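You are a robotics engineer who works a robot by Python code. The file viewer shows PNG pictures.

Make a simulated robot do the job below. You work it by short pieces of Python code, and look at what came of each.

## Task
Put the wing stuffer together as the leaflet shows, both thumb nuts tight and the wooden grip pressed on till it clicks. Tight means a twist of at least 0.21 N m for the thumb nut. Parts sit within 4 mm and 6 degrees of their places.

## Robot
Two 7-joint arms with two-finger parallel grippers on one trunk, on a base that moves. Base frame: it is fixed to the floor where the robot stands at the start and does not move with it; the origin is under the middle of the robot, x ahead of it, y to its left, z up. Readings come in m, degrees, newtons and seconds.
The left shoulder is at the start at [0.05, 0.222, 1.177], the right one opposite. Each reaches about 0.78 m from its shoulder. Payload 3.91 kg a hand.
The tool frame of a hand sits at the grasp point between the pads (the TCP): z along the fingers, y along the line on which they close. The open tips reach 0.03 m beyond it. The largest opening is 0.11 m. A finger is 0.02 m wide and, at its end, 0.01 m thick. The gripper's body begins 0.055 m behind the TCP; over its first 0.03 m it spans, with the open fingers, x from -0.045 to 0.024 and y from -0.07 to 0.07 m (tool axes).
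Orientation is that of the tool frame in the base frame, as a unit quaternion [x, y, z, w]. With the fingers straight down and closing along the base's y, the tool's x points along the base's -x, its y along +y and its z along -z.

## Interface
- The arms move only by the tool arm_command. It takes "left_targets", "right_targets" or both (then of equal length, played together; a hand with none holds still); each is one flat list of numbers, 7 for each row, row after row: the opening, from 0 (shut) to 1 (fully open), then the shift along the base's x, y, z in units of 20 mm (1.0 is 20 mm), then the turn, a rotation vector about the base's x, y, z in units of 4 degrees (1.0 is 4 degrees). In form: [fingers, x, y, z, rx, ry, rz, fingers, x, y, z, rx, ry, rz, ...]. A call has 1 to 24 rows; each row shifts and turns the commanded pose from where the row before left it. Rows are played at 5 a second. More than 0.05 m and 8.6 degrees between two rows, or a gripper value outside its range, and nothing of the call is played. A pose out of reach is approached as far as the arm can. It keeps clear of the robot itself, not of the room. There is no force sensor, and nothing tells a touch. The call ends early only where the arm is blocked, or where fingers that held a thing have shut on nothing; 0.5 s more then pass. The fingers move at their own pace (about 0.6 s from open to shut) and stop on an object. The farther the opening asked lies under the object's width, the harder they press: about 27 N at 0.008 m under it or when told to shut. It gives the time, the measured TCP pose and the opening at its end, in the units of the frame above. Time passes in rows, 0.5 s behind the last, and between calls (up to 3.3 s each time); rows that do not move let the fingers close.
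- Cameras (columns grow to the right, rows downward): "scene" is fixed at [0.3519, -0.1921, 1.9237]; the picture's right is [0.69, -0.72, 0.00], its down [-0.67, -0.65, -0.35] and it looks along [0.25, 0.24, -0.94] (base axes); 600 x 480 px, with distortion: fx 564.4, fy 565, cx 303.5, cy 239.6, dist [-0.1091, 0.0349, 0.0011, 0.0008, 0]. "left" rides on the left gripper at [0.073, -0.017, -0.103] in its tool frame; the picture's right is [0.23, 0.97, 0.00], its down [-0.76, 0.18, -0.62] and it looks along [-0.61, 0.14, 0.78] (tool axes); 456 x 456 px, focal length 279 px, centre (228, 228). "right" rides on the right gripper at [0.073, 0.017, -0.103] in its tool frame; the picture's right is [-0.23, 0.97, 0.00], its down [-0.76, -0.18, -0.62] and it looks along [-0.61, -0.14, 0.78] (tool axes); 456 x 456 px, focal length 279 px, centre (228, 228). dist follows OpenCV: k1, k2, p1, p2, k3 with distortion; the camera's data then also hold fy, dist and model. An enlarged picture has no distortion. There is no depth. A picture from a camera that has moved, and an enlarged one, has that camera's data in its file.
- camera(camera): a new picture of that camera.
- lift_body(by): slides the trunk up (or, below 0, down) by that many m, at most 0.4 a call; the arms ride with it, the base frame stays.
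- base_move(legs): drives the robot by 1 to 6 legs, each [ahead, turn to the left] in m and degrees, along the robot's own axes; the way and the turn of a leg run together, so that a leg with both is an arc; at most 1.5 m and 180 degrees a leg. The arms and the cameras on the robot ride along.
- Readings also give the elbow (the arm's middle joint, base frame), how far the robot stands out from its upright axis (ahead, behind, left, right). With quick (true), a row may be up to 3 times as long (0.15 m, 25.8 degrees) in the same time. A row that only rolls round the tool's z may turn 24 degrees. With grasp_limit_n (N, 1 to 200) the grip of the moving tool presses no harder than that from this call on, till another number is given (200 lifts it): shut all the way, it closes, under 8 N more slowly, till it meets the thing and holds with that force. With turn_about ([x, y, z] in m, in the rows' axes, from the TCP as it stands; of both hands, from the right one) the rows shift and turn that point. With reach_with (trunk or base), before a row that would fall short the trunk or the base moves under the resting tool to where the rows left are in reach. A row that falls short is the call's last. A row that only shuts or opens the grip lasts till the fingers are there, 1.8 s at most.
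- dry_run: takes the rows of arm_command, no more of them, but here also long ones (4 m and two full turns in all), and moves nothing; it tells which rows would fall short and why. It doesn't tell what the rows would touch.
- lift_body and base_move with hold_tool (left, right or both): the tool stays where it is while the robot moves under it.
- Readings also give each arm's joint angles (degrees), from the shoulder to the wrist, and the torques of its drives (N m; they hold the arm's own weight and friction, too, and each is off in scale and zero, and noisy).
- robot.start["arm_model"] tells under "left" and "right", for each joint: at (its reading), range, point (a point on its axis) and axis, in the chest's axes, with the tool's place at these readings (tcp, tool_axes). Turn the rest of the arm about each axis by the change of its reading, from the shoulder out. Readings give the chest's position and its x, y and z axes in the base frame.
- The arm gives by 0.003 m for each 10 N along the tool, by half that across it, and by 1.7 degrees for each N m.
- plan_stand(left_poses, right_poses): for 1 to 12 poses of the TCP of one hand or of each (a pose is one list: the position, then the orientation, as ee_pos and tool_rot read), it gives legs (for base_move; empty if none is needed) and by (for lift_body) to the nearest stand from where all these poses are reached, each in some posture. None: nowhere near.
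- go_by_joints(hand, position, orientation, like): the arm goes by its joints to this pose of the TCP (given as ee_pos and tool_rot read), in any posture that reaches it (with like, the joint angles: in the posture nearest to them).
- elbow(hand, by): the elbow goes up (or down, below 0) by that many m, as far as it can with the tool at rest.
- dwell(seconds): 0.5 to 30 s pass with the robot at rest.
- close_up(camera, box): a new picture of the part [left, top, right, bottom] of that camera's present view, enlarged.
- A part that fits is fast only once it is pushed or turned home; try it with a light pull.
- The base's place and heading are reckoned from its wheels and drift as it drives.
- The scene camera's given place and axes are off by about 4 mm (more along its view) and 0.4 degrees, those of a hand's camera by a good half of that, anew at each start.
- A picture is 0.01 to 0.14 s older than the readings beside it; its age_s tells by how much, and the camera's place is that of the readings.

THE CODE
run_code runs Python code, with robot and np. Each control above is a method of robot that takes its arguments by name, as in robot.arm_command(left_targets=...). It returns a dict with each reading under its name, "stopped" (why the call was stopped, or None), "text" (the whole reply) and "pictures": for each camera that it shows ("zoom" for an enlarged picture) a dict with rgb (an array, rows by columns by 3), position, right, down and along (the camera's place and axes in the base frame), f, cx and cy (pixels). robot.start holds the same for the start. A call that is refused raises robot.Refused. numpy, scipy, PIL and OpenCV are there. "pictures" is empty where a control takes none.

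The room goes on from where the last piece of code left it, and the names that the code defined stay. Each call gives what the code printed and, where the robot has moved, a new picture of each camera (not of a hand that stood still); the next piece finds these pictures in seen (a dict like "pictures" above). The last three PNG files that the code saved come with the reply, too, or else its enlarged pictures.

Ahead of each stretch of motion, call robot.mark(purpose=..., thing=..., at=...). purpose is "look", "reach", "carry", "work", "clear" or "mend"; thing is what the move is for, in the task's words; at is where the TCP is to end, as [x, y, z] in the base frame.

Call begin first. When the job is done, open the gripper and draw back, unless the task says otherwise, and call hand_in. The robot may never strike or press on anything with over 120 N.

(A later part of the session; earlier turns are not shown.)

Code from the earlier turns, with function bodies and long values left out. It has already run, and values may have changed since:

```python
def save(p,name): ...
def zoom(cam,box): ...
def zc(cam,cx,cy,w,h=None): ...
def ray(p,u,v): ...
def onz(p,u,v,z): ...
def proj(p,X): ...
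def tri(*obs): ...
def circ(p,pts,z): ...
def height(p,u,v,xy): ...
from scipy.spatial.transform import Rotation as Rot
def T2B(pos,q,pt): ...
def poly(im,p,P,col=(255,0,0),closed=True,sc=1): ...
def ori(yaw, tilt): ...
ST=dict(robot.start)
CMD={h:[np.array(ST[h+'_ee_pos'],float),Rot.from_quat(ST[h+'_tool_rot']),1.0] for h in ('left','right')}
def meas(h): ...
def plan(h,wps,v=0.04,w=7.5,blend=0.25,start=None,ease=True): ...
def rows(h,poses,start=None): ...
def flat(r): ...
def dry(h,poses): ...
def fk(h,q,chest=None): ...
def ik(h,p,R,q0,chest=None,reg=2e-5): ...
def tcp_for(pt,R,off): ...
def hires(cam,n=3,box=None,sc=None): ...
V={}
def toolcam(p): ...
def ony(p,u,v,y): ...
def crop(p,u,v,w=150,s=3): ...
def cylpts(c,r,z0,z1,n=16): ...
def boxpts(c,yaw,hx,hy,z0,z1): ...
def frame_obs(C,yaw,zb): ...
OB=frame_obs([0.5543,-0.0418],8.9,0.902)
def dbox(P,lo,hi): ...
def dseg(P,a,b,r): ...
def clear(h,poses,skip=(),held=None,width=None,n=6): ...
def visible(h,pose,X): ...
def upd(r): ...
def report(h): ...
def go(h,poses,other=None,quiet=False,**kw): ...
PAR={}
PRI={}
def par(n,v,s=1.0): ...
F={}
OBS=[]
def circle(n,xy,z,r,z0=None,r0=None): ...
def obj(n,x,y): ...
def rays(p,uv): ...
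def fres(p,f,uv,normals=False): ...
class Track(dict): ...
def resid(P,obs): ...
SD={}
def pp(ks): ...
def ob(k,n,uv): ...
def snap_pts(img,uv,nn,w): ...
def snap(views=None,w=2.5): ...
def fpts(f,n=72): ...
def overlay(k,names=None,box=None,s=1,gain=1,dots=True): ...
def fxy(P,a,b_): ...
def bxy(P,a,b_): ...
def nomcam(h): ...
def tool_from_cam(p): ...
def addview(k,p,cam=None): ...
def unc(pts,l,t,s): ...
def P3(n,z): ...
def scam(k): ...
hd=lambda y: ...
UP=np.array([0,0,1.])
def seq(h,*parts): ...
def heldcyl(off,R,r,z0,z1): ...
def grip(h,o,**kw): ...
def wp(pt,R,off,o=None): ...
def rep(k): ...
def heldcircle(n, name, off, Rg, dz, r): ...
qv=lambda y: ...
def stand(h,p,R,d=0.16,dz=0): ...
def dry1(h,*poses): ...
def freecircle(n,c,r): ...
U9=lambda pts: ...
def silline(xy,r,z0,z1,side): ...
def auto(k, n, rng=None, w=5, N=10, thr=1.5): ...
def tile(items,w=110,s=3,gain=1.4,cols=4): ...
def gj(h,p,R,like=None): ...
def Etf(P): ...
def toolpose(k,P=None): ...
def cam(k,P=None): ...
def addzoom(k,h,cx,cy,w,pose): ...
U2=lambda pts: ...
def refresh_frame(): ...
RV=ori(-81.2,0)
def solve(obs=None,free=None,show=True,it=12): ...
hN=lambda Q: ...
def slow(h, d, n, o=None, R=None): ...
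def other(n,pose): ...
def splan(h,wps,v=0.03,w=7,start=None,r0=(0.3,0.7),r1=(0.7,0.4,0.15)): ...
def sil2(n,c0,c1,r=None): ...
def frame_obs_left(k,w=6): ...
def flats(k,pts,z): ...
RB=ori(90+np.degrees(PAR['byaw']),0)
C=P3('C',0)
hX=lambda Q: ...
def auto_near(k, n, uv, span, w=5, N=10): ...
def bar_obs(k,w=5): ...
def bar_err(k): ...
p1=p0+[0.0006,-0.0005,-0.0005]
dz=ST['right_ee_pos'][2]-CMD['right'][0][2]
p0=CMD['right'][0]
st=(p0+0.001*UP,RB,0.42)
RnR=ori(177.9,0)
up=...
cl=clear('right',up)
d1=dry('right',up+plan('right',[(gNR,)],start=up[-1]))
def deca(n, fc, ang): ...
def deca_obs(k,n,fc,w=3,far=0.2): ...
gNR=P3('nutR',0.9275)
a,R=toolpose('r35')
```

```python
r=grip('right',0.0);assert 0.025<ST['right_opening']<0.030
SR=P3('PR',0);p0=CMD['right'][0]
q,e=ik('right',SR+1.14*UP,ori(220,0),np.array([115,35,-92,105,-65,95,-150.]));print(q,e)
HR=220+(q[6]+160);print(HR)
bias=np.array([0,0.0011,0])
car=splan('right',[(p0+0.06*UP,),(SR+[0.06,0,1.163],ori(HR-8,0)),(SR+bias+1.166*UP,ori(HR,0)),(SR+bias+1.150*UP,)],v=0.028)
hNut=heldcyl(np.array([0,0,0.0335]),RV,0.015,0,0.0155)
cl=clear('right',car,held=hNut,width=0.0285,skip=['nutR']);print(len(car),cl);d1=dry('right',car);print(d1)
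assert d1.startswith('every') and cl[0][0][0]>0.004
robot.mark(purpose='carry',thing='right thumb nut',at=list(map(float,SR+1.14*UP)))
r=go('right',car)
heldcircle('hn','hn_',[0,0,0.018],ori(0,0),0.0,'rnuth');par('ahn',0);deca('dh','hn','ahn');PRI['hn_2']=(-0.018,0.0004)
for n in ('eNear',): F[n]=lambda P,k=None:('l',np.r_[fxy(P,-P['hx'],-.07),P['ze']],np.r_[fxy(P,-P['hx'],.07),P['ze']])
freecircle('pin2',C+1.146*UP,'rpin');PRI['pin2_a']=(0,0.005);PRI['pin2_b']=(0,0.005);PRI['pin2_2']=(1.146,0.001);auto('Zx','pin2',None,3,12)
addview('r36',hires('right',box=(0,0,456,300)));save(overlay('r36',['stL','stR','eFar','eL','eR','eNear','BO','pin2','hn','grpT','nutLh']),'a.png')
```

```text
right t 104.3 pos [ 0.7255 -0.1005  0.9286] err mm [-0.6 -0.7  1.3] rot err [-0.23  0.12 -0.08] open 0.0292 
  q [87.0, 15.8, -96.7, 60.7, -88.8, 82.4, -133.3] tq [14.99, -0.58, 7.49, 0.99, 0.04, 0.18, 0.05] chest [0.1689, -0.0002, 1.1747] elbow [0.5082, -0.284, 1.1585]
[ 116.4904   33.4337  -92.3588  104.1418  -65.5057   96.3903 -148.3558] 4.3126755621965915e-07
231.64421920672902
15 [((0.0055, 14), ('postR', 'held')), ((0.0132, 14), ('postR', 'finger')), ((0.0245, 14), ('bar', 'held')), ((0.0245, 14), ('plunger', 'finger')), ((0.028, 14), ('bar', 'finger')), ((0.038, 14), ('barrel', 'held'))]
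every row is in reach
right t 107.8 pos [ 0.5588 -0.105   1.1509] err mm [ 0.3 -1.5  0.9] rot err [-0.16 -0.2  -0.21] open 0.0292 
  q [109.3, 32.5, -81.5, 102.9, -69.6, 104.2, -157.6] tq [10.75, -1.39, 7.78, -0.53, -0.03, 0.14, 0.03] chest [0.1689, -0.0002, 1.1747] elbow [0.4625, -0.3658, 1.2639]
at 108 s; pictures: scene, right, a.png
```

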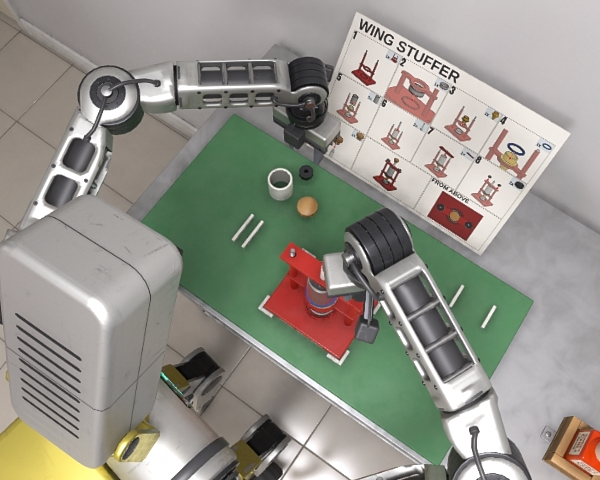

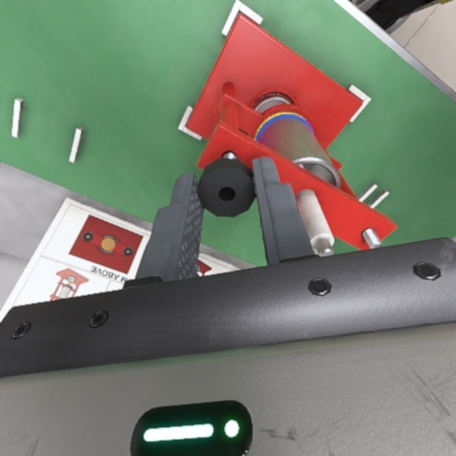

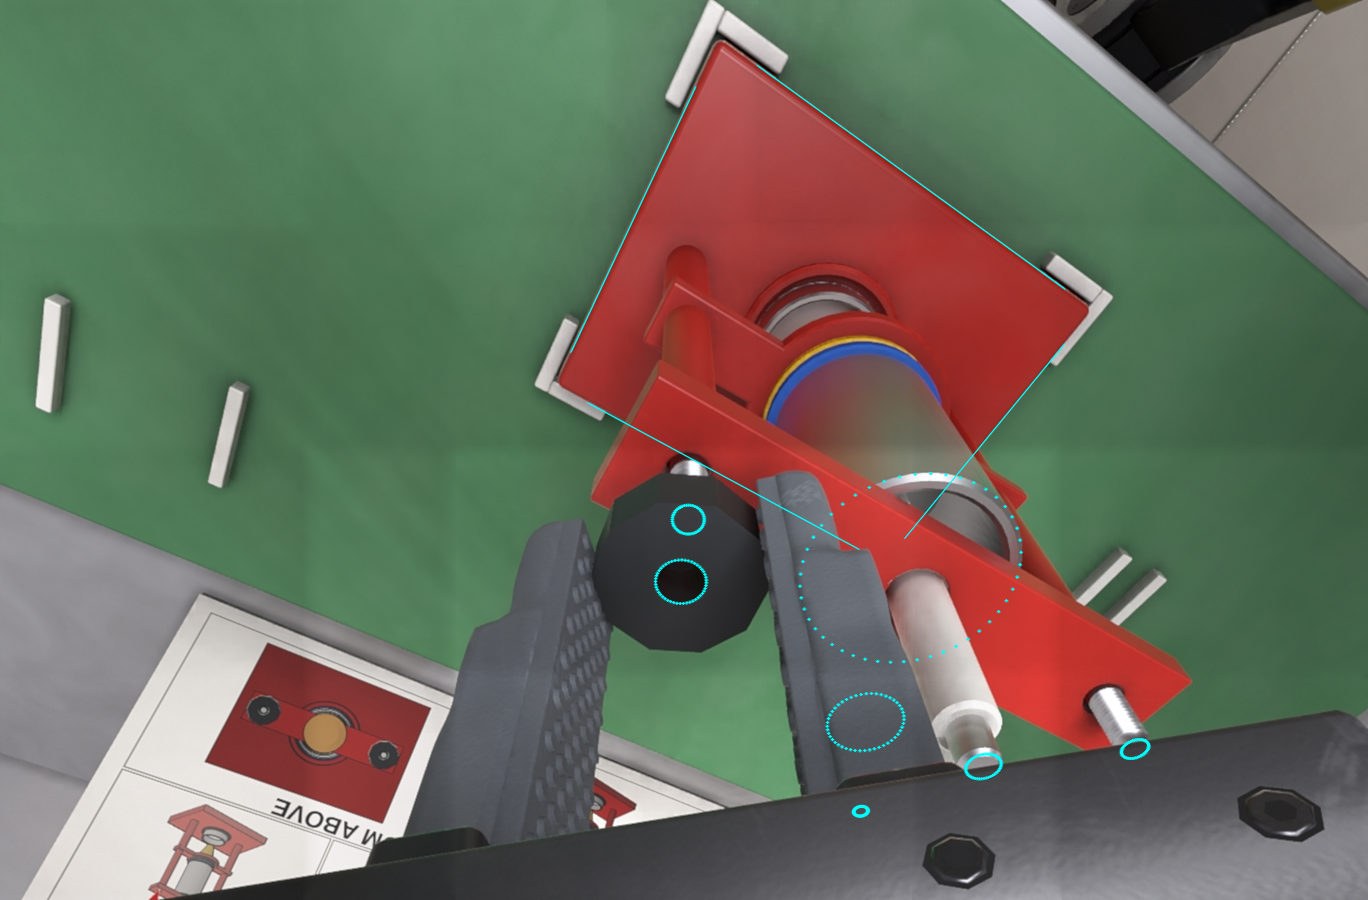

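```python
obj('X',C[0],C[1]-0.0006);par('Xa',PAR['yaw']);par('Xw',0.015,0.0005);par('Xl',0.075,0.001);par('Xz',1.0918,0.001)
def xxy(P,a,b_): c,s=np.cos(P['Xa']),np.sin(P['Xa']);return np.array([P['Xx']+a*c-b_*s,P['Xy']+a*s+b_*c,P['Xz']])
F['xF']=lambda P,k=None:('l',xxy(P,P['Xw'],-.072),xxy(P,P['Xw'],.072));F['xN']=lambda P,k=None:('l',xxy(P,-P['Xw'],-.072),xxy(P,-P['Xw'],.072))
F['xL']=lambda P,k=None:('l',xxy(P,-.013,P['Xl']),xxy(P,.013,P['Xl']));F['xR']=lambda P,k=None:('l',xxy(P,-.013,-P['Xl']),xxy(P,.013,-P['Xl']))
auto('Zx','xF',[(0,0.35),(0.65,1)],3,6);auto('Zx','xN',[(0,1)],3,10);auto('Zx','xL',None,3,5);auto('Zx','xR',None,3,5)
obj('B2',PAR['Bx'],PAR['By']);circle('B2O','B2','zBO','rbrl');circle('B2B','B2','zBB','rbrl');auto('Zx','B2O',[(-40,10),(140,190)],3,6);auto('Zx','B2B',[(-60,60)],3)
k='r36'
auto(k,'xN',[(0.02,0.15),(0.3,1)],4,6);auto(k,'xL',[(0,0.5)],4,4);auto(k,'xR',None,4,5);auto(k,'xF',[(0.66,0.85)],4,4);auto_near(k,'B2O',(990,450),45,4);auto(k,'B2B',[(-55,55)],3);auto(k,'pbR',[(-60,60)],4);auto(k,'eL',[(0.05,0.45)],4);auto(k,'hn',None,3,12);deca_obs(k,'dh','hn',3,-0.4)
ks=solve();pp(['Xx','Xy','Xa','Xw','Xl','Xz','B2x','B2y','hn_0','hn_1','hn_2','ahn','pin2_0','pin2_1']);rep(k)
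e=F['hn'](PAR,k)[1]-F['stR'](PAR)[1];print(e)
par('rstud',0.004,0);circle('sbR','PR','Xz','rstud');circle('sbL','PL','Xz','rstud');sil2('ssR','sbR','stR');sil2('ssL','sbL','stL')
save(overlay(k,['xF','xN','xL','xR','B2O','hn','sbR','sbL','ssR1','ssR-1'],(560,340,1220,800),2,1.3),'a.png')
```

```text
rms [('r4', 'eL', 2.3), ('r7', 'pmR', 4.4), ('Zfr2', 'pmR', 3.7), ('r6', 'pmL', 6.0), ('Zfr1', 'pmL', 3.7), ('l1', 'pluD', 2.3), ('r10', 'silL1', 3.3), ('r10', 'silR1', 3.6), ('l3', 'brlB', 2.4), ('l7', 'ringOb', 2.7), ('l7', 'eL', 2.7), ('l8', 'ringOb', 2.4), ('r22', 'bS', 2.4), ('Zv', 'bS', 2.7), ('r29', 'barR', 4.8), ('r4', 'dR4', 2.7), ('r34', 'dR6', 2.3)]
Xx=549.3(0.2)  Xy=-46.2(0.2)  Xa=151.8(1.4)  Xw=14.8(0.1)  Xl=75.0(0.1)  Xz=1092.0(0.4)  B2x=549.1(0.2)  B2y=-44.2(0.2)  hn_0=-0.1(0.3)  hn_1=-0.0(0.1)  hn_2=-18.0(0.4)  ahn=13.9(46.7)  pin2_0=548.9(0.3)  pin2_1=-45.3(0.3)
r36 true-cmd [ 0.5 -2.7  1. ] true-read [ 0.2 -1.2  0.1] true-cam [-0.1  0.3  0.3]
[ 0.0005 -0.0016  0.0232]
at 108 s; pictures: a.png
```

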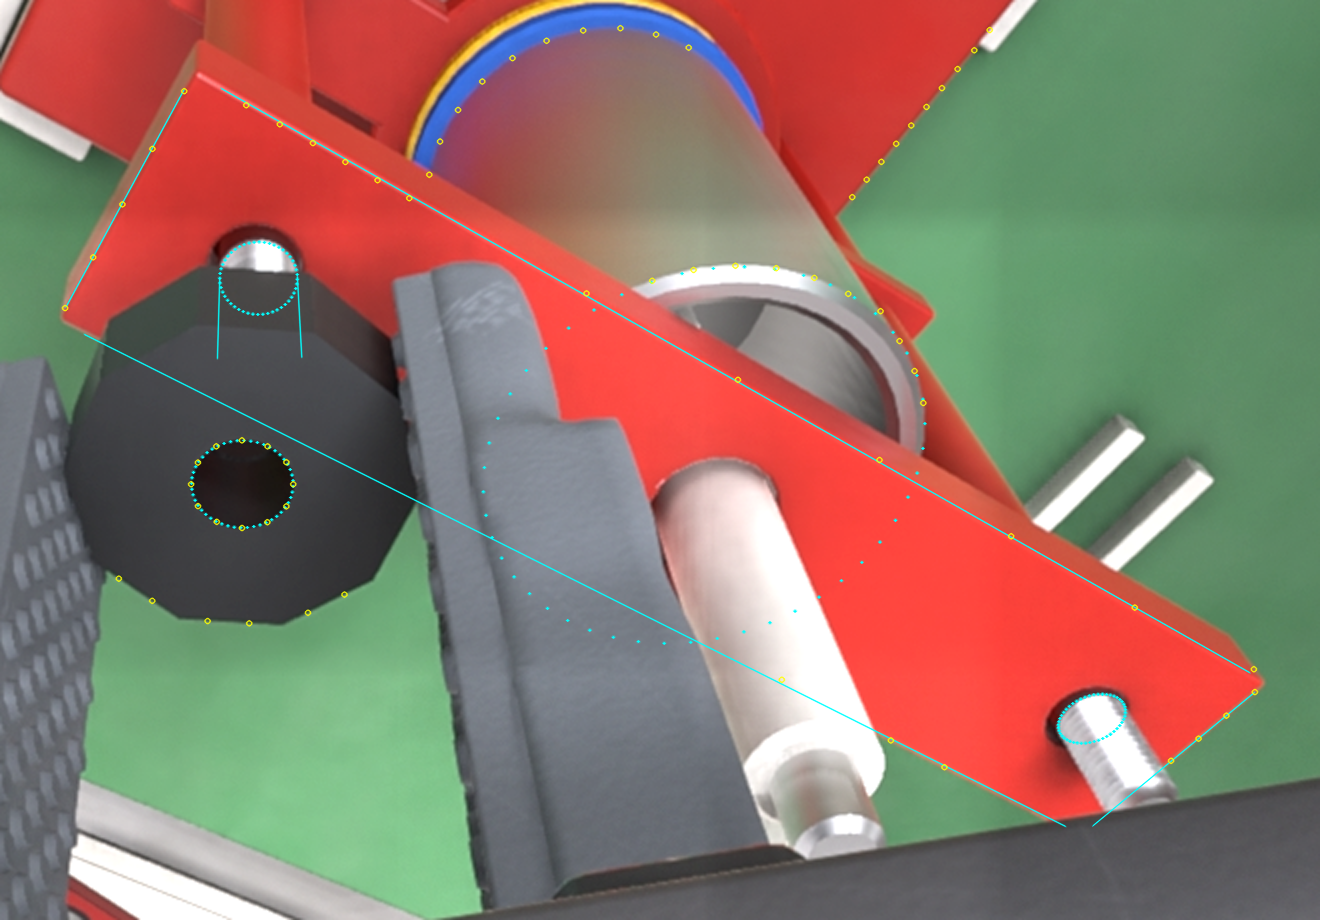

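```python
def copyobs(src,k,w=5,skip=()):
    # the same stretches of the same edges as in an earlier, like view
    for s,n,uv in [o for o in OBS if o[0]==src and o[1] not in skip]:
        f=F[n](PAR,s);g=F[n](PAR,k)
        if f[0]=='p': continue
        def dense(f): return fpts(f,360) if f[0]=='c' else f[1]+np.linspace(-.2,1.2,400)[:,None]*(f[2]-f[1])
        A=proj(cam(s),dense(f));idx=[np.linalg.norm(A-u,axis=1).argmin() for u in uv];p=cam(k);u=np.atleast_2d(proj(p,dense(g)[idx]))
        H,W=p['rgb'].shape[:2];u=u[(u[:,0]>8)&(u[:,0]<W-8)&(u[:,1]>8)&(u[:,1]<H-8)]
        if len(u)<2: continue
        u,st=snap_pts(p['rgb'],u,fres(p,g,u,True),w);u=u[st>1.5]
        if len(u)>=2: ob(k,n,u)
def look(h,k,src):
    addview(k,hires(h,box=(0,0,456,300)));copyobs(src,k,6);solve(show=False);copyobs(src,k,3);solve(show=False);rep(k)
r=go('right',slow('right',[-0.0003,0.0010,-0.006],3))
look('right','r37','r36');e=F['hn'](PAR,'r37')[1]-F['stR'](PAR)[1];print(e)
save(overlay('r37',['xF','xN','xL','xR','B2O','hn','sbR','sbL'],(560,340,1220,800),1.6,1.3),'a.png')
```

```text
right t 108.5 pos [ 0.5586 -0.104   1.1452] err mm [ 0.4 -1.5  1.2] rot err [-0.16 -0.2  -0.05] open 0.0292 
  q [108.6, 32.4, -81.9, 103.3, -70.3, 103.6, -157.5] tq [10.57, -0.58, 7.94, -1.09, 0.02, 0.12, -0.06] chest [0.1689, -0.0002, 1.1747] elbow [0.4681, -0.365, 1.2598]
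r37 true-cmd [ 1.4 -1.9  0.8] true-read [ 1.  -0.4 -0.4] true-cam [-0.5  0.4  0.1]
[0.0012 0.0002 0.017 ]
at 109 s; pictures: scene, right, a.png
```

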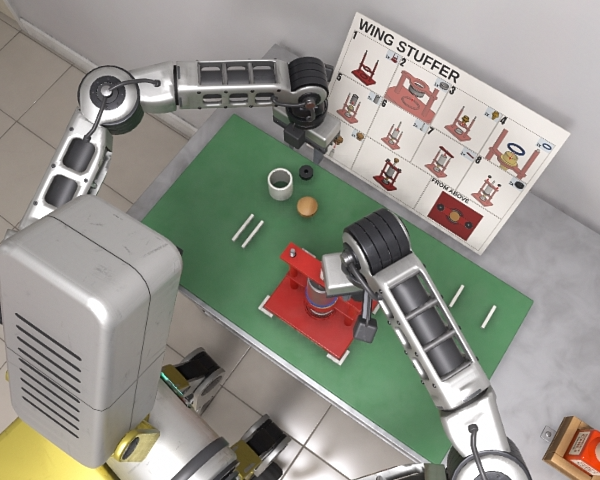

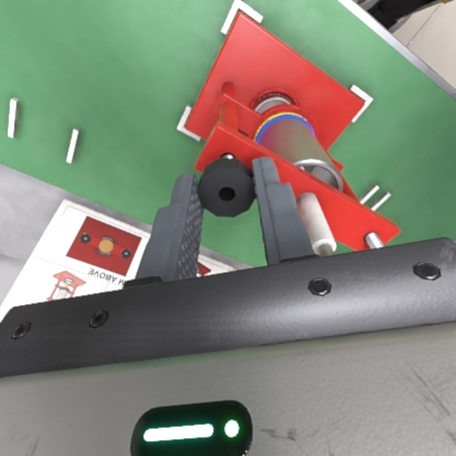

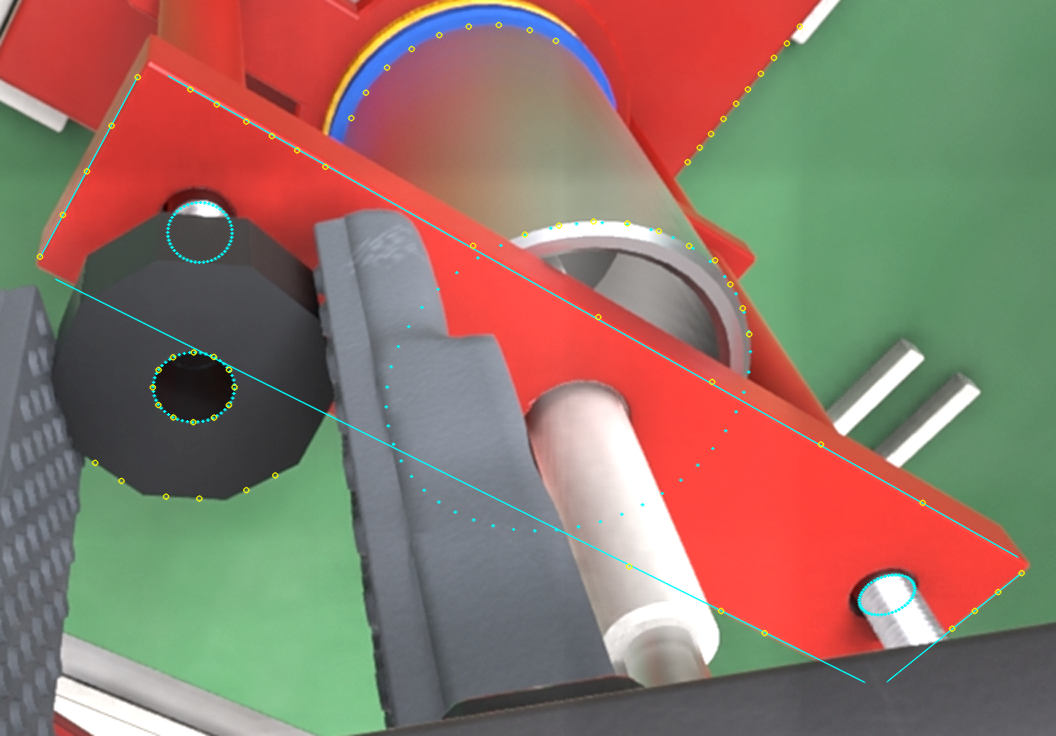

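```python
p0=CMD['right'][0];p1=p0+[-0.0008,-0.0001,-0.0003]
r=go('right',[(p1-d*UP,CMD['right'][1],0.0) for d in (0,0.0015,0.0035,0.0055,0.007)])
look('right','r38','r37');e=F['hn'](PAR,'r38')[1]-F['stR'](PAR)[1];print(e)
save(overlay('r38',['xF','xN','xL','xR','B2O','hn','sbR','sbL'],(560,340,1220,800),1.6,1.5),'a.png')
```

```text
right t 109.8 pos [ 0.556  -0.1033  1.1364] err mm [-1.4 -0.7 -0.3] rot err [-0.05 -0.15 -0.21] open 0.0292 
  q [107.7, 32.8, -82.2, 104.6, -70.9, 102.7, -156.9] tq [10.5, -0.47, 7.57, -0.47, 0.05, 0.1, 0.03] chest [0.169, -0.0002, 1.1747] elbow [0.4645, -0.3697, 1.2576]
r38 true-cmd [ 0.3 -1.8 -0.4] true-read [ 1.7 -1.1 -0.1] true-cam [-0.1  0.1  0.9]
[-0.0007  0.0002  0.0085]
at 110 s; pictures: scene, right, a.png
```

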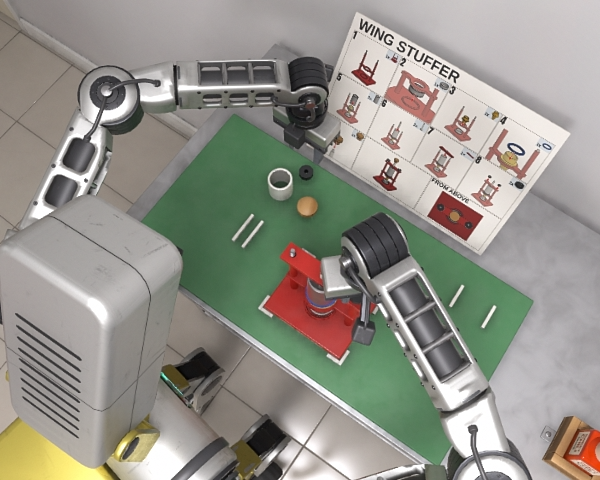

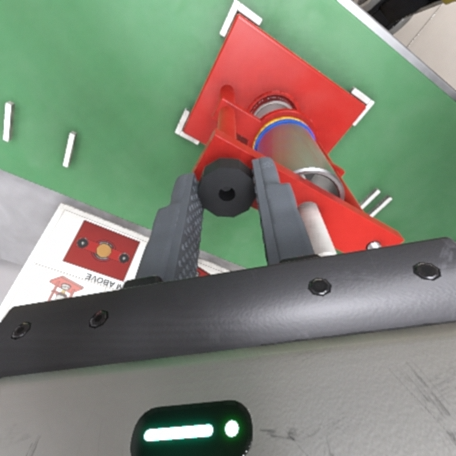

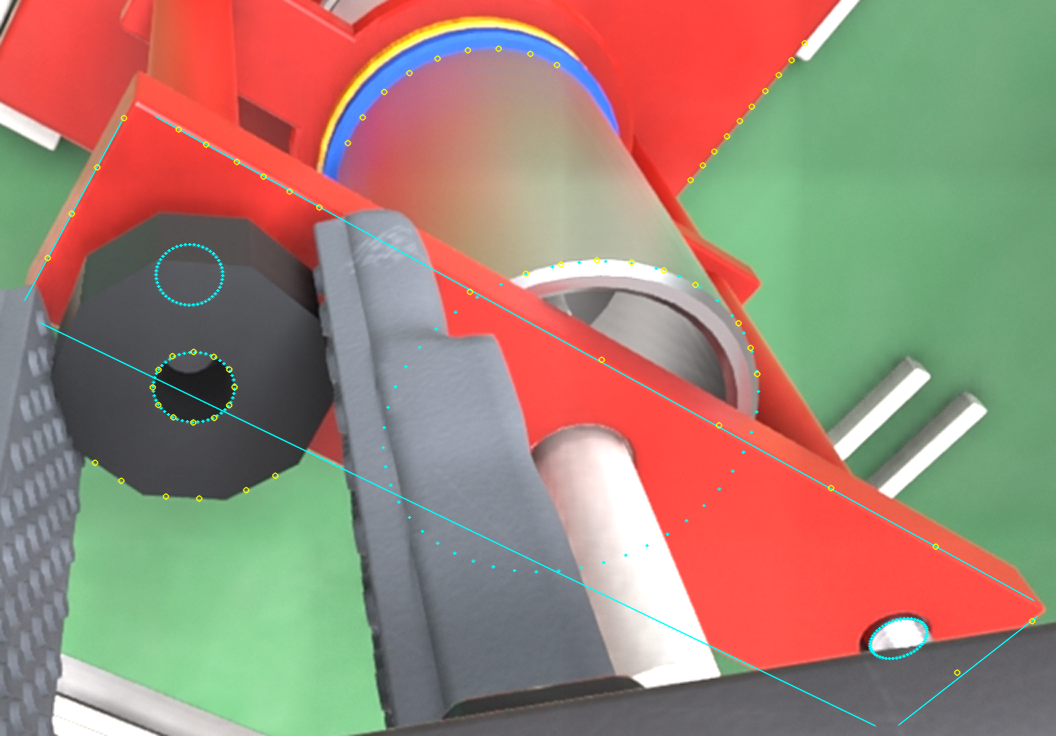

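```python
p1=CMD['right'][0]+[0.0003,0,0]
r=go('right',[(p1-d*UP,CMD['right'][1],0.0) for d in (0.002,0.0045,0.007,0.008)])
look('right','r39','r38');e=F['hn'](PAR,'r39')[1]-F['stR'](PAR)[1];print(e)
save(overlay('r39',['xF','xN','xL','xR','B2O','hn','stR'],(560,340,1220,800),1.6,1.5),'a.png')
```

```text
right t 110.8 pos [ 0.5569 -0.1046  1.1311] err mm [-0.8 -2.   2.4] rot err [-0.16 -0.2  -0.05] open 0.0292 
  q [107.1, 33.0, -82.4, 105.0, -71.5, 102.3, -157.0] tq [9.1, -1.12, 6.43, -0.03, -0.14, 0.1, 0.08] chest [0.1687, -0.0001, 1.1748] elbow [0.4648, -0.3712, 1.2514]
r39 true-cmd [ 0.3 -2.3  2.8] true-read [ 1.1 -0.3  0.4] true-cam [ 0.4  0.4 -0.2]
[-0.0003 -0.0003  0.0038]
at 111 s; pictures: scene, right, a.png
```

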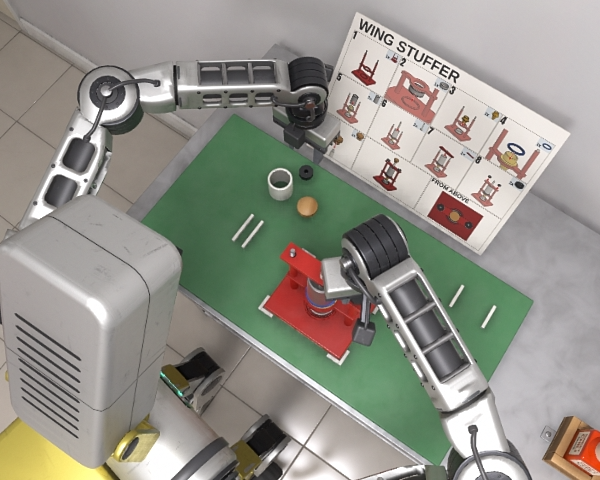

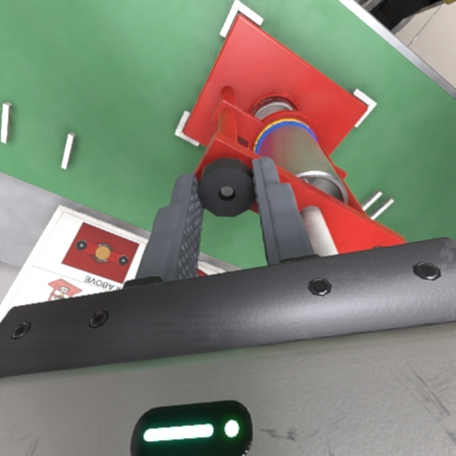

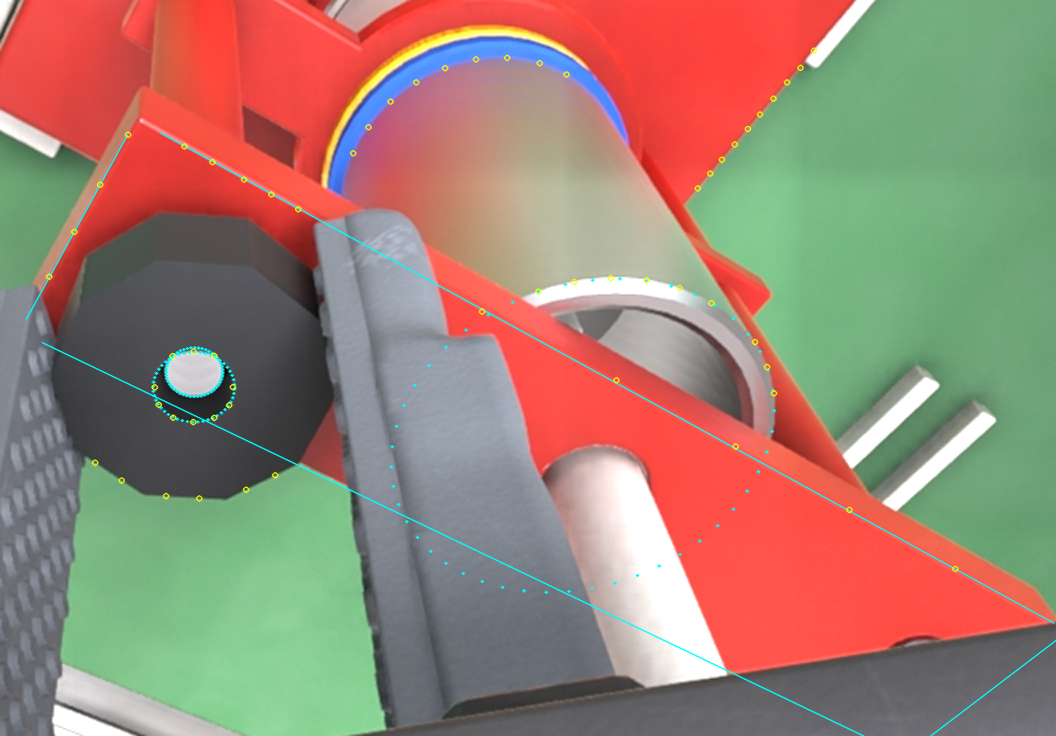

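```python
def roll(h,deg,o=None,step=22,dz=0):
    p,R,o0=CMD[h];L=abs(deg)/step;n=max(0,int(np.ceil(L-1)));wt=np.r_[0.5,np.ones(n),0.5];s=np.cumsum(wt)/wt.sum()
    return [(p+x*dz*UP,Rot.from_euler('z',deg*x,degrees=True)*R,o0 if o is None else o) for x in s]
print(dry('right',roll('right',-320)))
robot.mark(purpose='work',thing='right thumb nut',at=list(map(float,SR+1.126*UP)))
r=go('right',roll('right',-160))
ALL=['xF','xN','xL','xR','B2O','hn','stR','stL','pin2','eFar','eL','eR']
addview('r40',hires('right',box=(0,0,456,300)));print(V['r40']['dp']);save(overlay('r40',ALL,gain=1.2),'a.png')
```

```text
every row is in reach
right t 113.1 pos [ 0.5581 -0.1038  1.1321] err mm [ 0.4 -1.2  3.4] rot err [0.   0.   0.22] open 0.0292 
  q [121.7, 32.7, -100.3, 104.8, -62.5, 90.6, -2.4] tq [9.3, -1.45, 6.02, -1.04, -0.04, 0.11, 0.1] chest [0.1687, 0.0, 1.1742] elbow [0.441, -0.3667, 1.3084]
[ 0.0002 -0.0005 -0.0009]
at 113 s; pictures: scene, right, a.png
```

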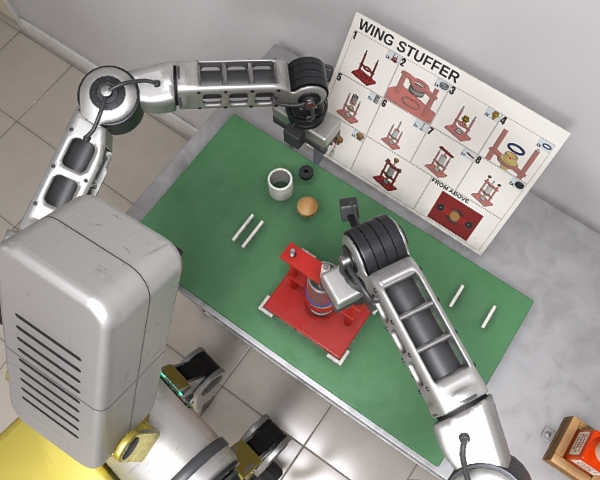

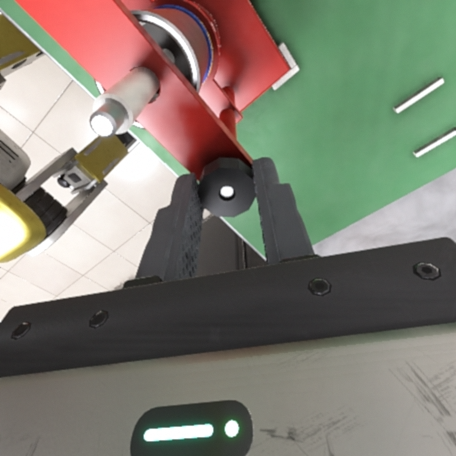

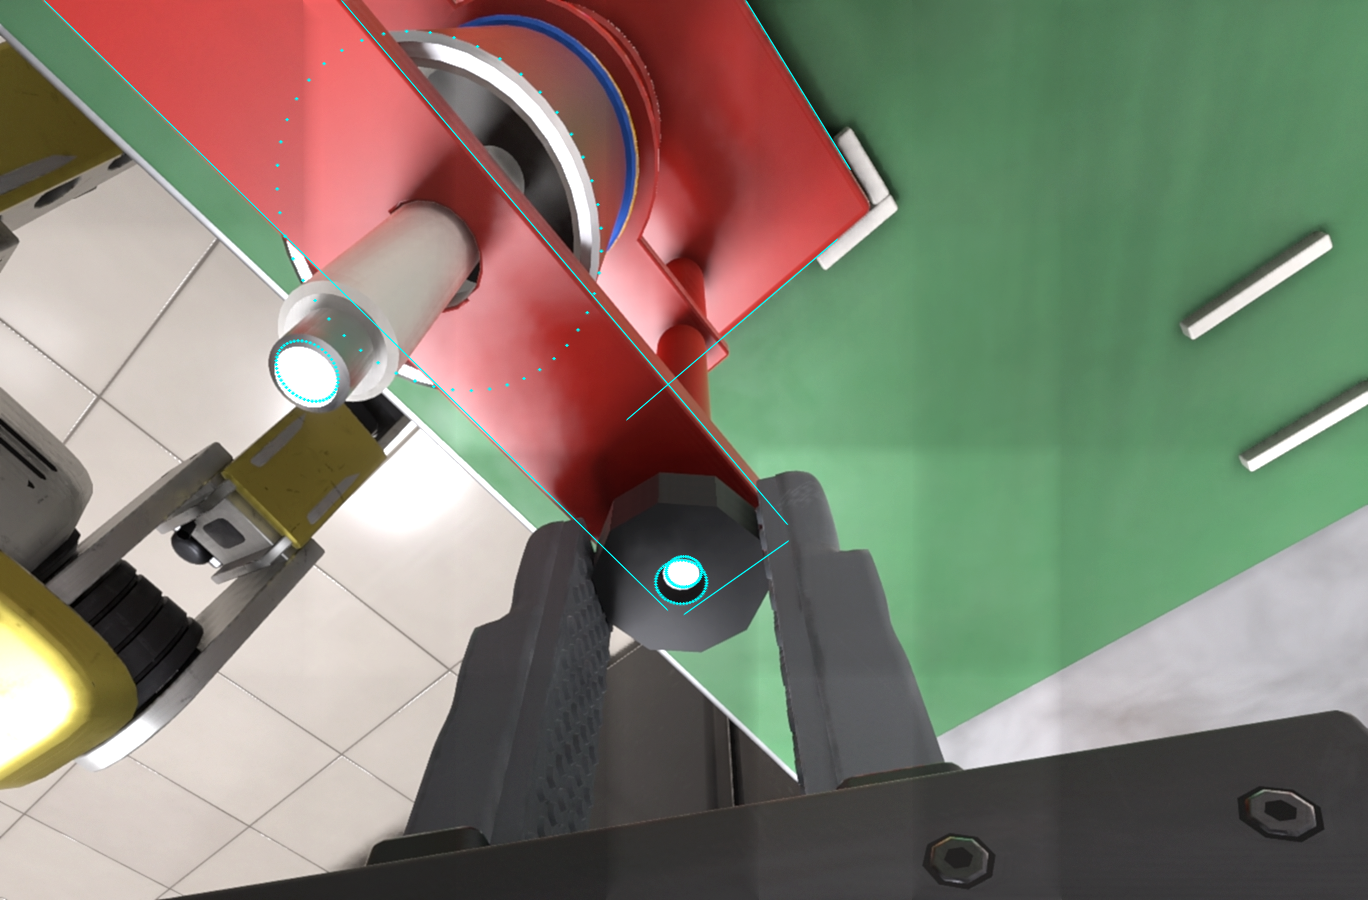

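```python
def sdcyl(P,c,r,z0,z1):
    d=np.c_[np.linalg.norm(P[:,:2]-c[:2],axis=1)-r,np.maximum(z0-P[:,2],P[:,2]-z1)];return np.linalg.norm(np.maximum(d,0),axis=1)+np.minimum(d.max(1),0)
EXTRA=[]
def vis(k,X):
    p=cam(k);o=p['position'];out=[];Cc=P3('C',0);Rz=Rot.from_euler('z',-PAR['yaw'])
    for x in X:
        L=np.linalg.norm(o-x);t=np.arange(0.004,min(L,0.4)-0.005,0.002);P=x+np.outer(t/L,o-x);Q=Rz.apply(P-Cc)
        D=[dbox(Q,[-.015,-.076,1.082],[.015,.075,1.0915]),sdcyl(P,Cc,.0066,1.08,1.1345),sdcyl(P,Cc,.004,1.13,1.145),sdcyl(P,P3('B2',0),.0255,.998,1.0795),sdcyl(P,Cc,.033,.979,.988),dbox(Q,[-.01,-.069,.979],[.01,.069,.988])]
        for s in 'LR': D+=[sdcyl(P,P3('P'+s,0),.0072,.91,1.082),sdcyl(P,P3('P'+s,0),.004,1.08,1.108)]
        D+=[f(P) for f in EXTRA]
        if p['cam']!='scene':
            a,R=toolpose(k);T=(P-a)@R;T[:,1]=abs(T[:,1]);w=V[V[k]['pose']]['open']/2
            D+=[dbox(T,[-.025,-.07,-.1],[.025,.07,-.054]),dbox(T,[-.012,w,-.055],[.012,w+.018,.03])]
        out.append((np.min(D,0)>np.minimum(0.0015,t*0.15)).all())
    return np.array(out)
STD={'xF':None,'xN':None,'xL':None,'xR':None,'eFar':None,'eL':None,'eR':None,'B2O':(-110,110),'B2B':(-60,60),'pin2':(0,340),'stL':(0,340),'stR':(0,340),'pbL':(-60,60),'pbR':(-60,60),'nutLh':(0,340)}
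def autoall(k,w,feats=None):
    p=cam(k);H,W=p['rgb'].shape[:2]
    for n,rg in (feats or STD).items():
        OBS[:]=[o for o in OBS if o[:2]!=(k,n)];f=F[n](PAR,k)
        if f[0]=='l':
            m=(f[1]+f[2])/2;out=(m-P3('C',m[2]));out/=np.linalg.norm(out)
            if (p['position']-m)@out>0: continue
            X=f[1]+np.linspace(0.03,0.97,16)[:,None]*(f[2]-f[1])
        else:
            d=f[3].T@(p['position']-f[1]);a=np.arctan2(d[1],d[0])+np.radians(np.linspace(*rg,16));X=f[1]+f[2]*(np.outer(np.cos(a),f[3][:,0])+np.outer(np.sin(a),f[3][:,1]))
        uv=proj(p,X);ok=(uv[:,0]>10)&(uv[:,0]<W-10)&(uv[:,1]>10)&(uv[:,1]<H-10)&((X-p['position'])@p['along']>0)&vis(k,X);uv=uv[ok]
        if len(uv)<3: continue
        u,s=snap_pts(p['rgb'],uv,fres(p,f,uv,True),w);u=u[s>2]
        if len(u)>=3: ob(k,n,u)
def locate(k,feats=None):
    fr_=[f'{k}_{a}{i}' for a in 'tr' for i in range(3)]
    for w in (8,3): autoall(k,w,feats);solve([o for o in OBS if o[0]==k],free=fr_,show=False)
    a,R=toolpose(k);print(k,'tcp',a,'sd',np.round([SD[f]*1e3 for f in fr_[:3]],2),[(o[1],len(o[2]),round(float(np.abs(r_).mean()),1)) for o,r_ in ((o,resid(PAR,[o])[0]) for o in OBS if o[0]==k)]);return a,R
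def nut_occ(s): return lambda P:np.maximum(sdcyl(P,P3('P'+s,0),.015,1.092,1.114),-sdcyl(P,P3('P'+s,0),.009,1.105,1.13))
EXTRA=[nut_occ('R')]
for k in ('r39','r40'): locate(k)
def nutcrop(k): return overlay(k,[],(580,460,800,680),2,1.6,False)
save(np.hstack([nutcrop(k) for k in ('r38','r39','r40')]),'a.png')
```

```text
r39 tcp [ 0.5581 -0.1049  1.1314] sd [0.14 0.14 0.26] [('hn', 10, 0.5), ('dh3', 2, 0.2), ('dh4', 2, 0.1), ('dh5', 2, 0.2), ('eL', 8, 0.1), ('B2O', 7, 0.4), ('B2B', 15, 0.2), ('stR', 16, 0.6), ('pbR', 16, 0.1)]
r40 tcp [ 0.5586 -0.1038  1.1314] sd [0.1  0.06 0.17] [('xN', 8, 0.8), ('eFar', 5, 0.2), ('eR', 8, 0.2), ('B2O', 7, 1.0), ('pin2', 16, 1.1), ('stR', 16, 0.8), ('pbR', 12, 0.5)]
at 113 s; pictures: a.png
```

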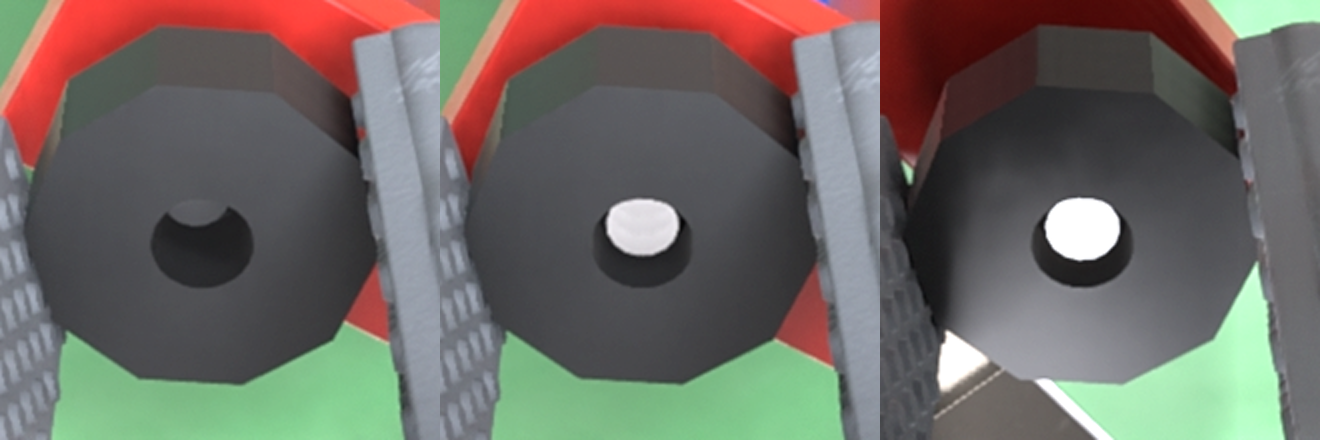

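```python
r=go('right',roll('right',-164))
addview('r41',hires('right',box=(0,0,456,300)));locate('r41')
save(np.hstack([nutcrop(k) for k in ('r39','r40','r41')]),'a.png')
```

```text
right t 115.3 pos [ 0.5582 -0.1044  1.1293] err mm [ 0.5 -1.8  0.6] rot err [-0.17 -0.32 -0.08] open 0.0292 
  q [143.9, 24.0, -128.1, 105.4, -44.8, 72.6, 149.3] tq [7.98, -2.16, 5.98, -0.41, 0.87, 0.26, 0.01] chest [0.1692, -0.0002, 1.1747] elbow [0.3927, -0.3319, 1.3914]
r41 tcp [ 0.5581 -0.1046  1.1299] sd [0.11 0.22 0.35] [('xF', 3, 0.6), ('eFar', 6, 0.3), ('B2O', 4, 1.2), ('stR', 16, 0.5), ('pbR', 16, 0.2)]
at 115 s; pictures: scene, right, a.png
```

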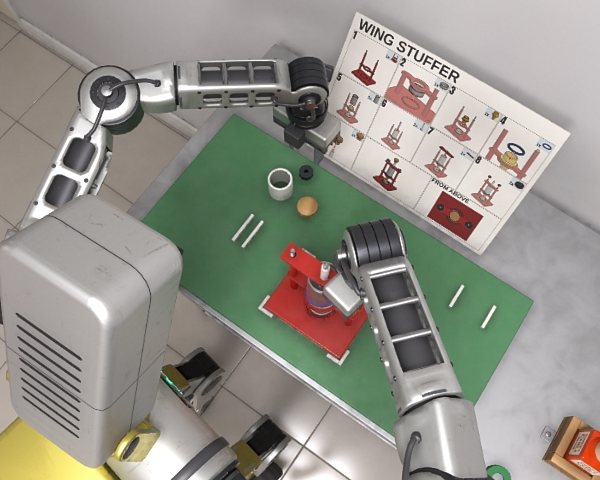

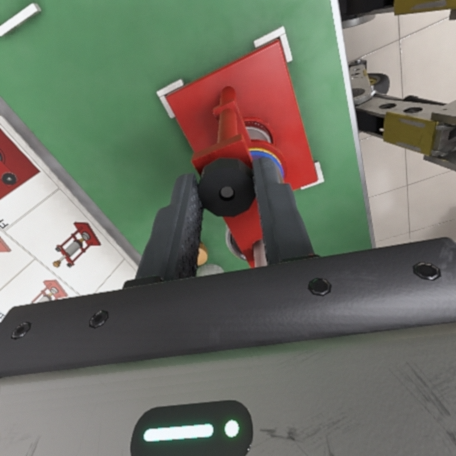

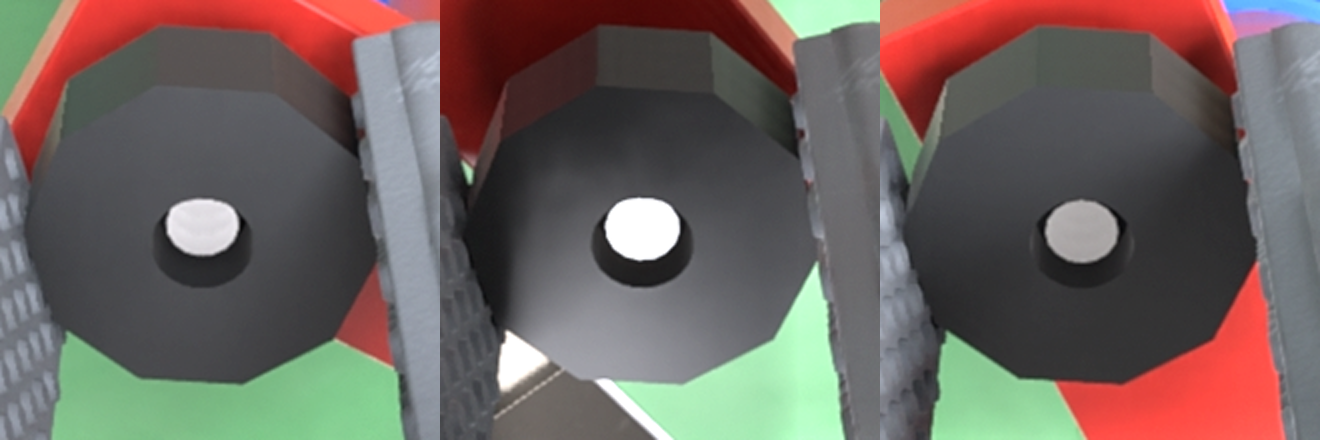

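```python
def rollrows(h,start,deg,dz=0,o=None):
    p,R,o0=start;o=o0 if o is None else o;a=abs(deg);n=int(np.ceil((a-18)/23.6));st=np.r_[8,np.full(n,(a-18)/n),10] if a>30 else np.full(int(np.ceil(a/8)),a/np.ceil(a/8))
    return [(p+dz*UP,Rot.from_euler('z',np.sign(deg)*x,degrees=True)*R,o) for x in np.cumsum(st)]
def windback(h,deg=324,op=0.38,dz=0,**kw):
    p,R,o=CMD[h];a=[(p,R,op)];a+=rollrows(h,a[-1],deg,dz);a+=[a[-1],(a[-1][0],a[-1][1],0.0)]
    d=dry(h,a);assert d.startswith('every'),d
    return go(h,a,**kw)
def turn(h,deg,dz=0,**kw):
    a=rollrows(h,CMD[h],-deg,dz);d=dry(h,a);assert d.startswith('every'),d
    return go(h,a,**kw)
r=windback('right')
addview('r42',hires('right',box=(0,0,456,300)));locate('r42')
r=turn('right',324,-0.0012)
addview('r43',hires('right',box=(0,0,456,300)));locate('r43')
save(np.hstack([nutcrop(k) for k in ('r41','r42','r43')]),'a.png')
```

```text
right t 119.6 pos [ 0.5572 -0.1041  1.1288] err mm [-0.5 -1.5  0.1] rot err [-0.21 -0.36 -0.05] open 0.0292 
  q [106.9, 33.0, -82.5, 105.5, -71.7, 102.1, -156.8] tq [10.28, -1.12, 8.28, -0.59, 0.47, -0.08, -0.05] chest [0.1691, -0.0004, 1.1746] elbow [0.4663, -0.3711, 1.2544]
r42 tcp [ 0.558  -0.1048  1.1286] sd [0.14 0.14 0.26] [('eL', 8, 0.1), ('B2O', 8, 0.6), ('B2B', 14, 0.6), ('stR', 16, 0.4), ('pbR', 16, 0.3)]
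right t 123.0 pos [ 0.5558 -0.1047  1.1285] err mm [-1.9 -2.1  1. ] rot err [-0.17 -0.16  0.  ] open 0.0292 
  q [142.6, 24.6, -126.9, 105.6, -45.9, 73.1, 150.1] tq [9.74, -1.16, 6.3, -2.47, 0.08, 0.09, 0.02] chest [0.1689, -0.0001, 1.1749] elbow [0.3958, -0.3304, 1.3872]
r43 tcp [ 0.5581 -0.105   1.1276] sd [0.12 0.23 0.35] [('eFar', 6, 0.2), ('B2O', 4, 0.8), ('stR', 16, 0.7), ('pbR', 16, 0.3)]
at 123 s; pictures: scene, a.png
```

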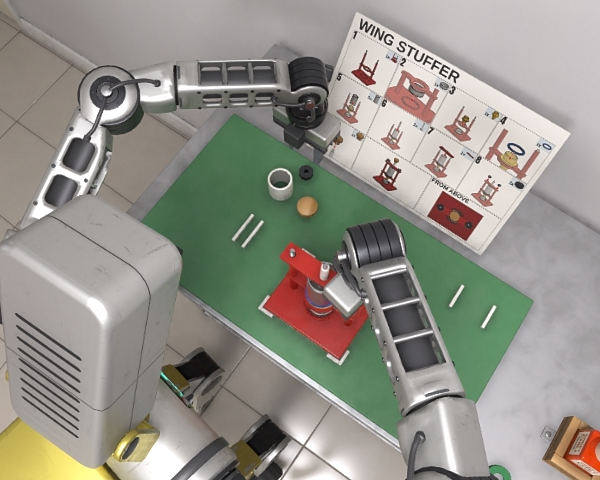

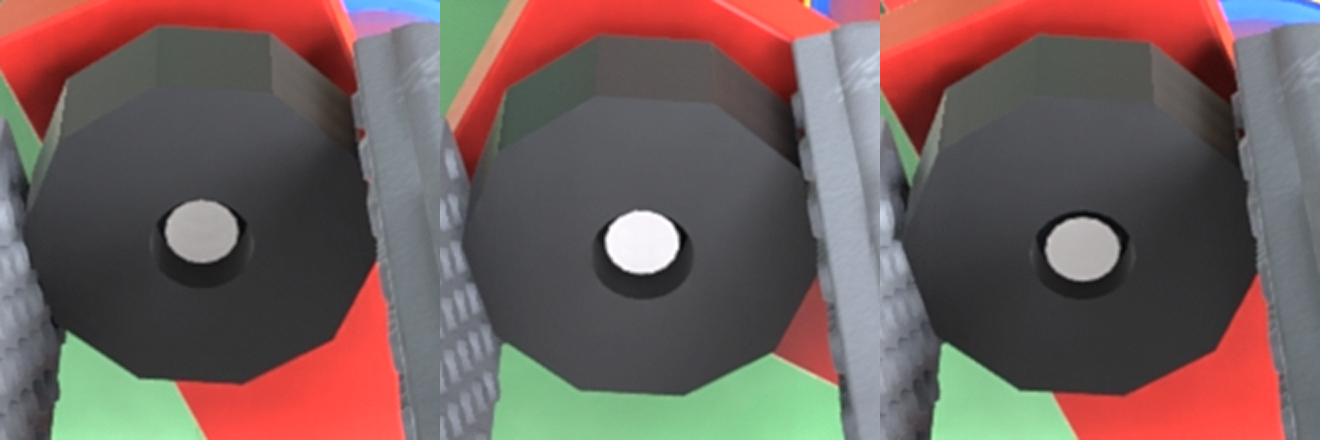

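```python
def nutdepth(k,s,z0):
    n='nh'+k;circle(n,'P'+s,'z'+n,'rnuth',z0);PAR['z'+n]=z0
    for w in (4,2): auto(k,n,None,w,20,0.8);solve([o for o in OBS if o[:2]==(k,n)],free=['z'+n],show=False)
    a=V[k]['Rm'][:,0];par('a'+n,np.arctan2(a[1],a[0]));deca('d'+n,n,'a'+n);deca_obs(k,'d'+n,n,4,-0.4)
    solve([o for o in OBS if o[0]==k and n in o[1]],free=['z'+n,'a'+n],show=False)
    print('   nut top',round(PAR['z'+n],5),'gap mm',round((PAR['z'+n]-0.0155-PAR['Xz'])*1e3,2),'slip deg',round(np.degrees(PAR['a'+n]-PRI['a'+n][0]),1));return PAR['z'+n]
for k,z in (('r39',1.1134),('r40',1.113),('r41',1.112),('r42',1.112),('r43',1.111)): nutdepth(k,'R',z)
r=windback('right',dz=0.0004,quiet=True)
r=turn('right',324,-0.0012)
addview('r44',hires('right',box=(0,0,456,300)));locate('r44');nutdepth('r44','R',1.1098)
save(np.hstack([nutcrop(k) for k in ('r41','r43','r44')]),'a.png')
```

```text
nut top 1.11283 gap mm 5.2 slip deg 0.6
   nut top 1.1125 gap mm 4.87 slip deg 0.6
   nut top 1.11179 gap mm 4.16 slip deg 0.7
   nut top 1.11177 gap mm 4.14 slip deg 0.8
   nut top 1.1108 gap mm 3.17 slip deg 0.7
right t 130.9 pos [ 0.5574 -0.1048  1.1269] err mm [-0.3 -2.2  0.2] rot err [-0.32  0.01 -0.08] open 0.0292 
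  q [142.0, 24.8, -126.2, 105.4, -46.3, 73.7, 150.5] tq [10.57, -0.23, 7.18, -3.11, -0.02, 0.17, -0.03] chest [0.1704, 0.0003, 1.1742] elbow [0.3962, -0.3312, 1.3837]
r44 tcp [ 0.5584 -0.104   1.1264] sd [0.11 0.23 0.36] [('eFar', 6, 0.2), ('B2O', 3, 1.0), ('stR', 16, 0.4), ('pbR', 16, 0.1)]
   nut top 1.10954 gap mm 1.91 slip deg 0.9
at 131 s; pictures: scene, a.png
```

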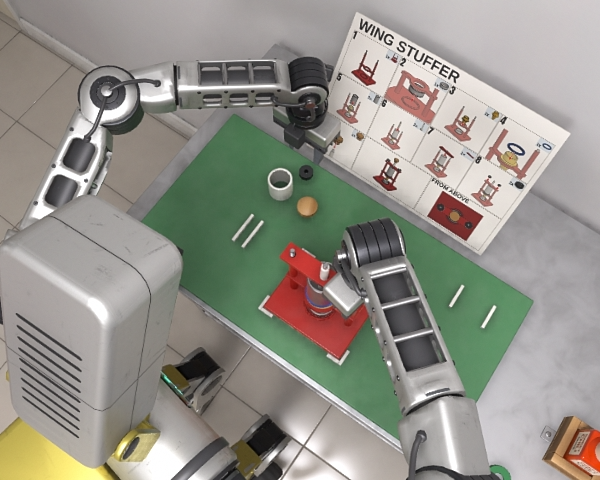

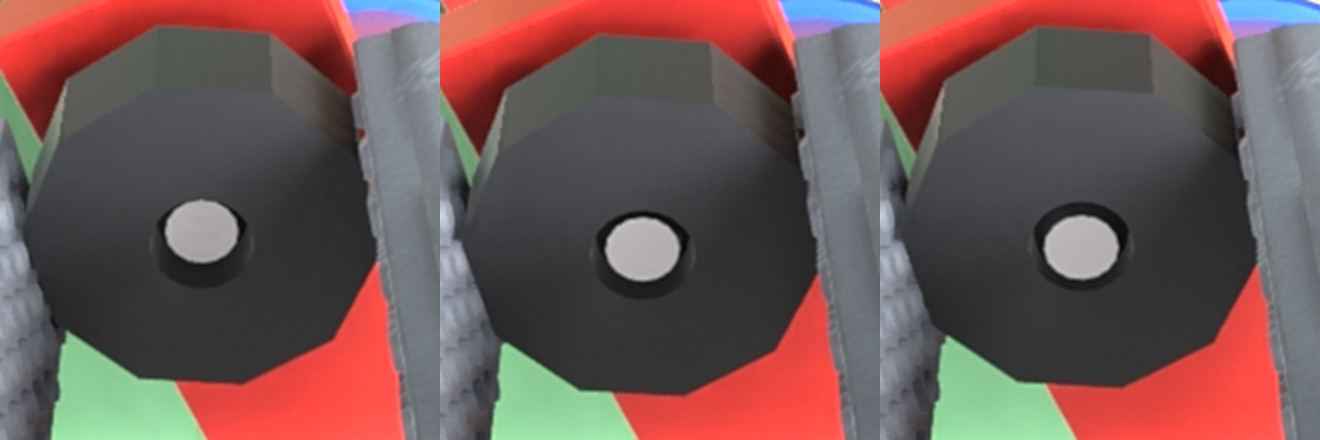

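```python
def tq(h):
    p,R=meas(h);return ST[h+'_joint torques'][6],round(float(np.degrees((R*CMD[h][1].inv()).as_rotvec()[2])),2),ST[h+'_opening']
r=windback('right',quiet=True)
r=turn('right',252,-0.001,quiet=True);print(tq('right'))
if abs(tq('right')[0])<0.13:
    r=turn('right',72,-0.0002,quiet=True);print(tq('right'))
report('right')
addview('r45',hires('right',box=(0,0,456,300)));locate('r45');nutdepth('r45','R',1.1085)
save(np.hstack([nutcrop(k) for k in ('r43','r44','r45')]),'a.png')
```

```text
(0.07, -0.04, 0.0292)
(0.1, -0.16, 0.0292)
right t 139.8 pos [ 0.5586 -0.1046  1.127 ] err mm [ 0.9 -2.   1.5] rot err [-0.4   0.09 -0.16] open 0.0292 
  q [140.9, 25.5, -124.9, 105.4, -47.6, 74.6, 151.6] tq [9.04, -1.63, 5.87, -2.53, 0.31, 0.1, 0.1] chest [0.1702, 0.0003, 1.1745] elbow [0.4002, -0.34, 1.3798]
r45 tcp [ 0.5583 -0.1051  1.1266] sd [0.11 0.23 0.36] [('eFar', 6, 0.1), ('B2O', 3, 1.2), ('stR', 16, 0.3), ('pbR', 16, 0.3)]
   nut top 1.10839 gap mm 0.77 slip deg 1.4
at 140 s; pictures: scene, a.png
```

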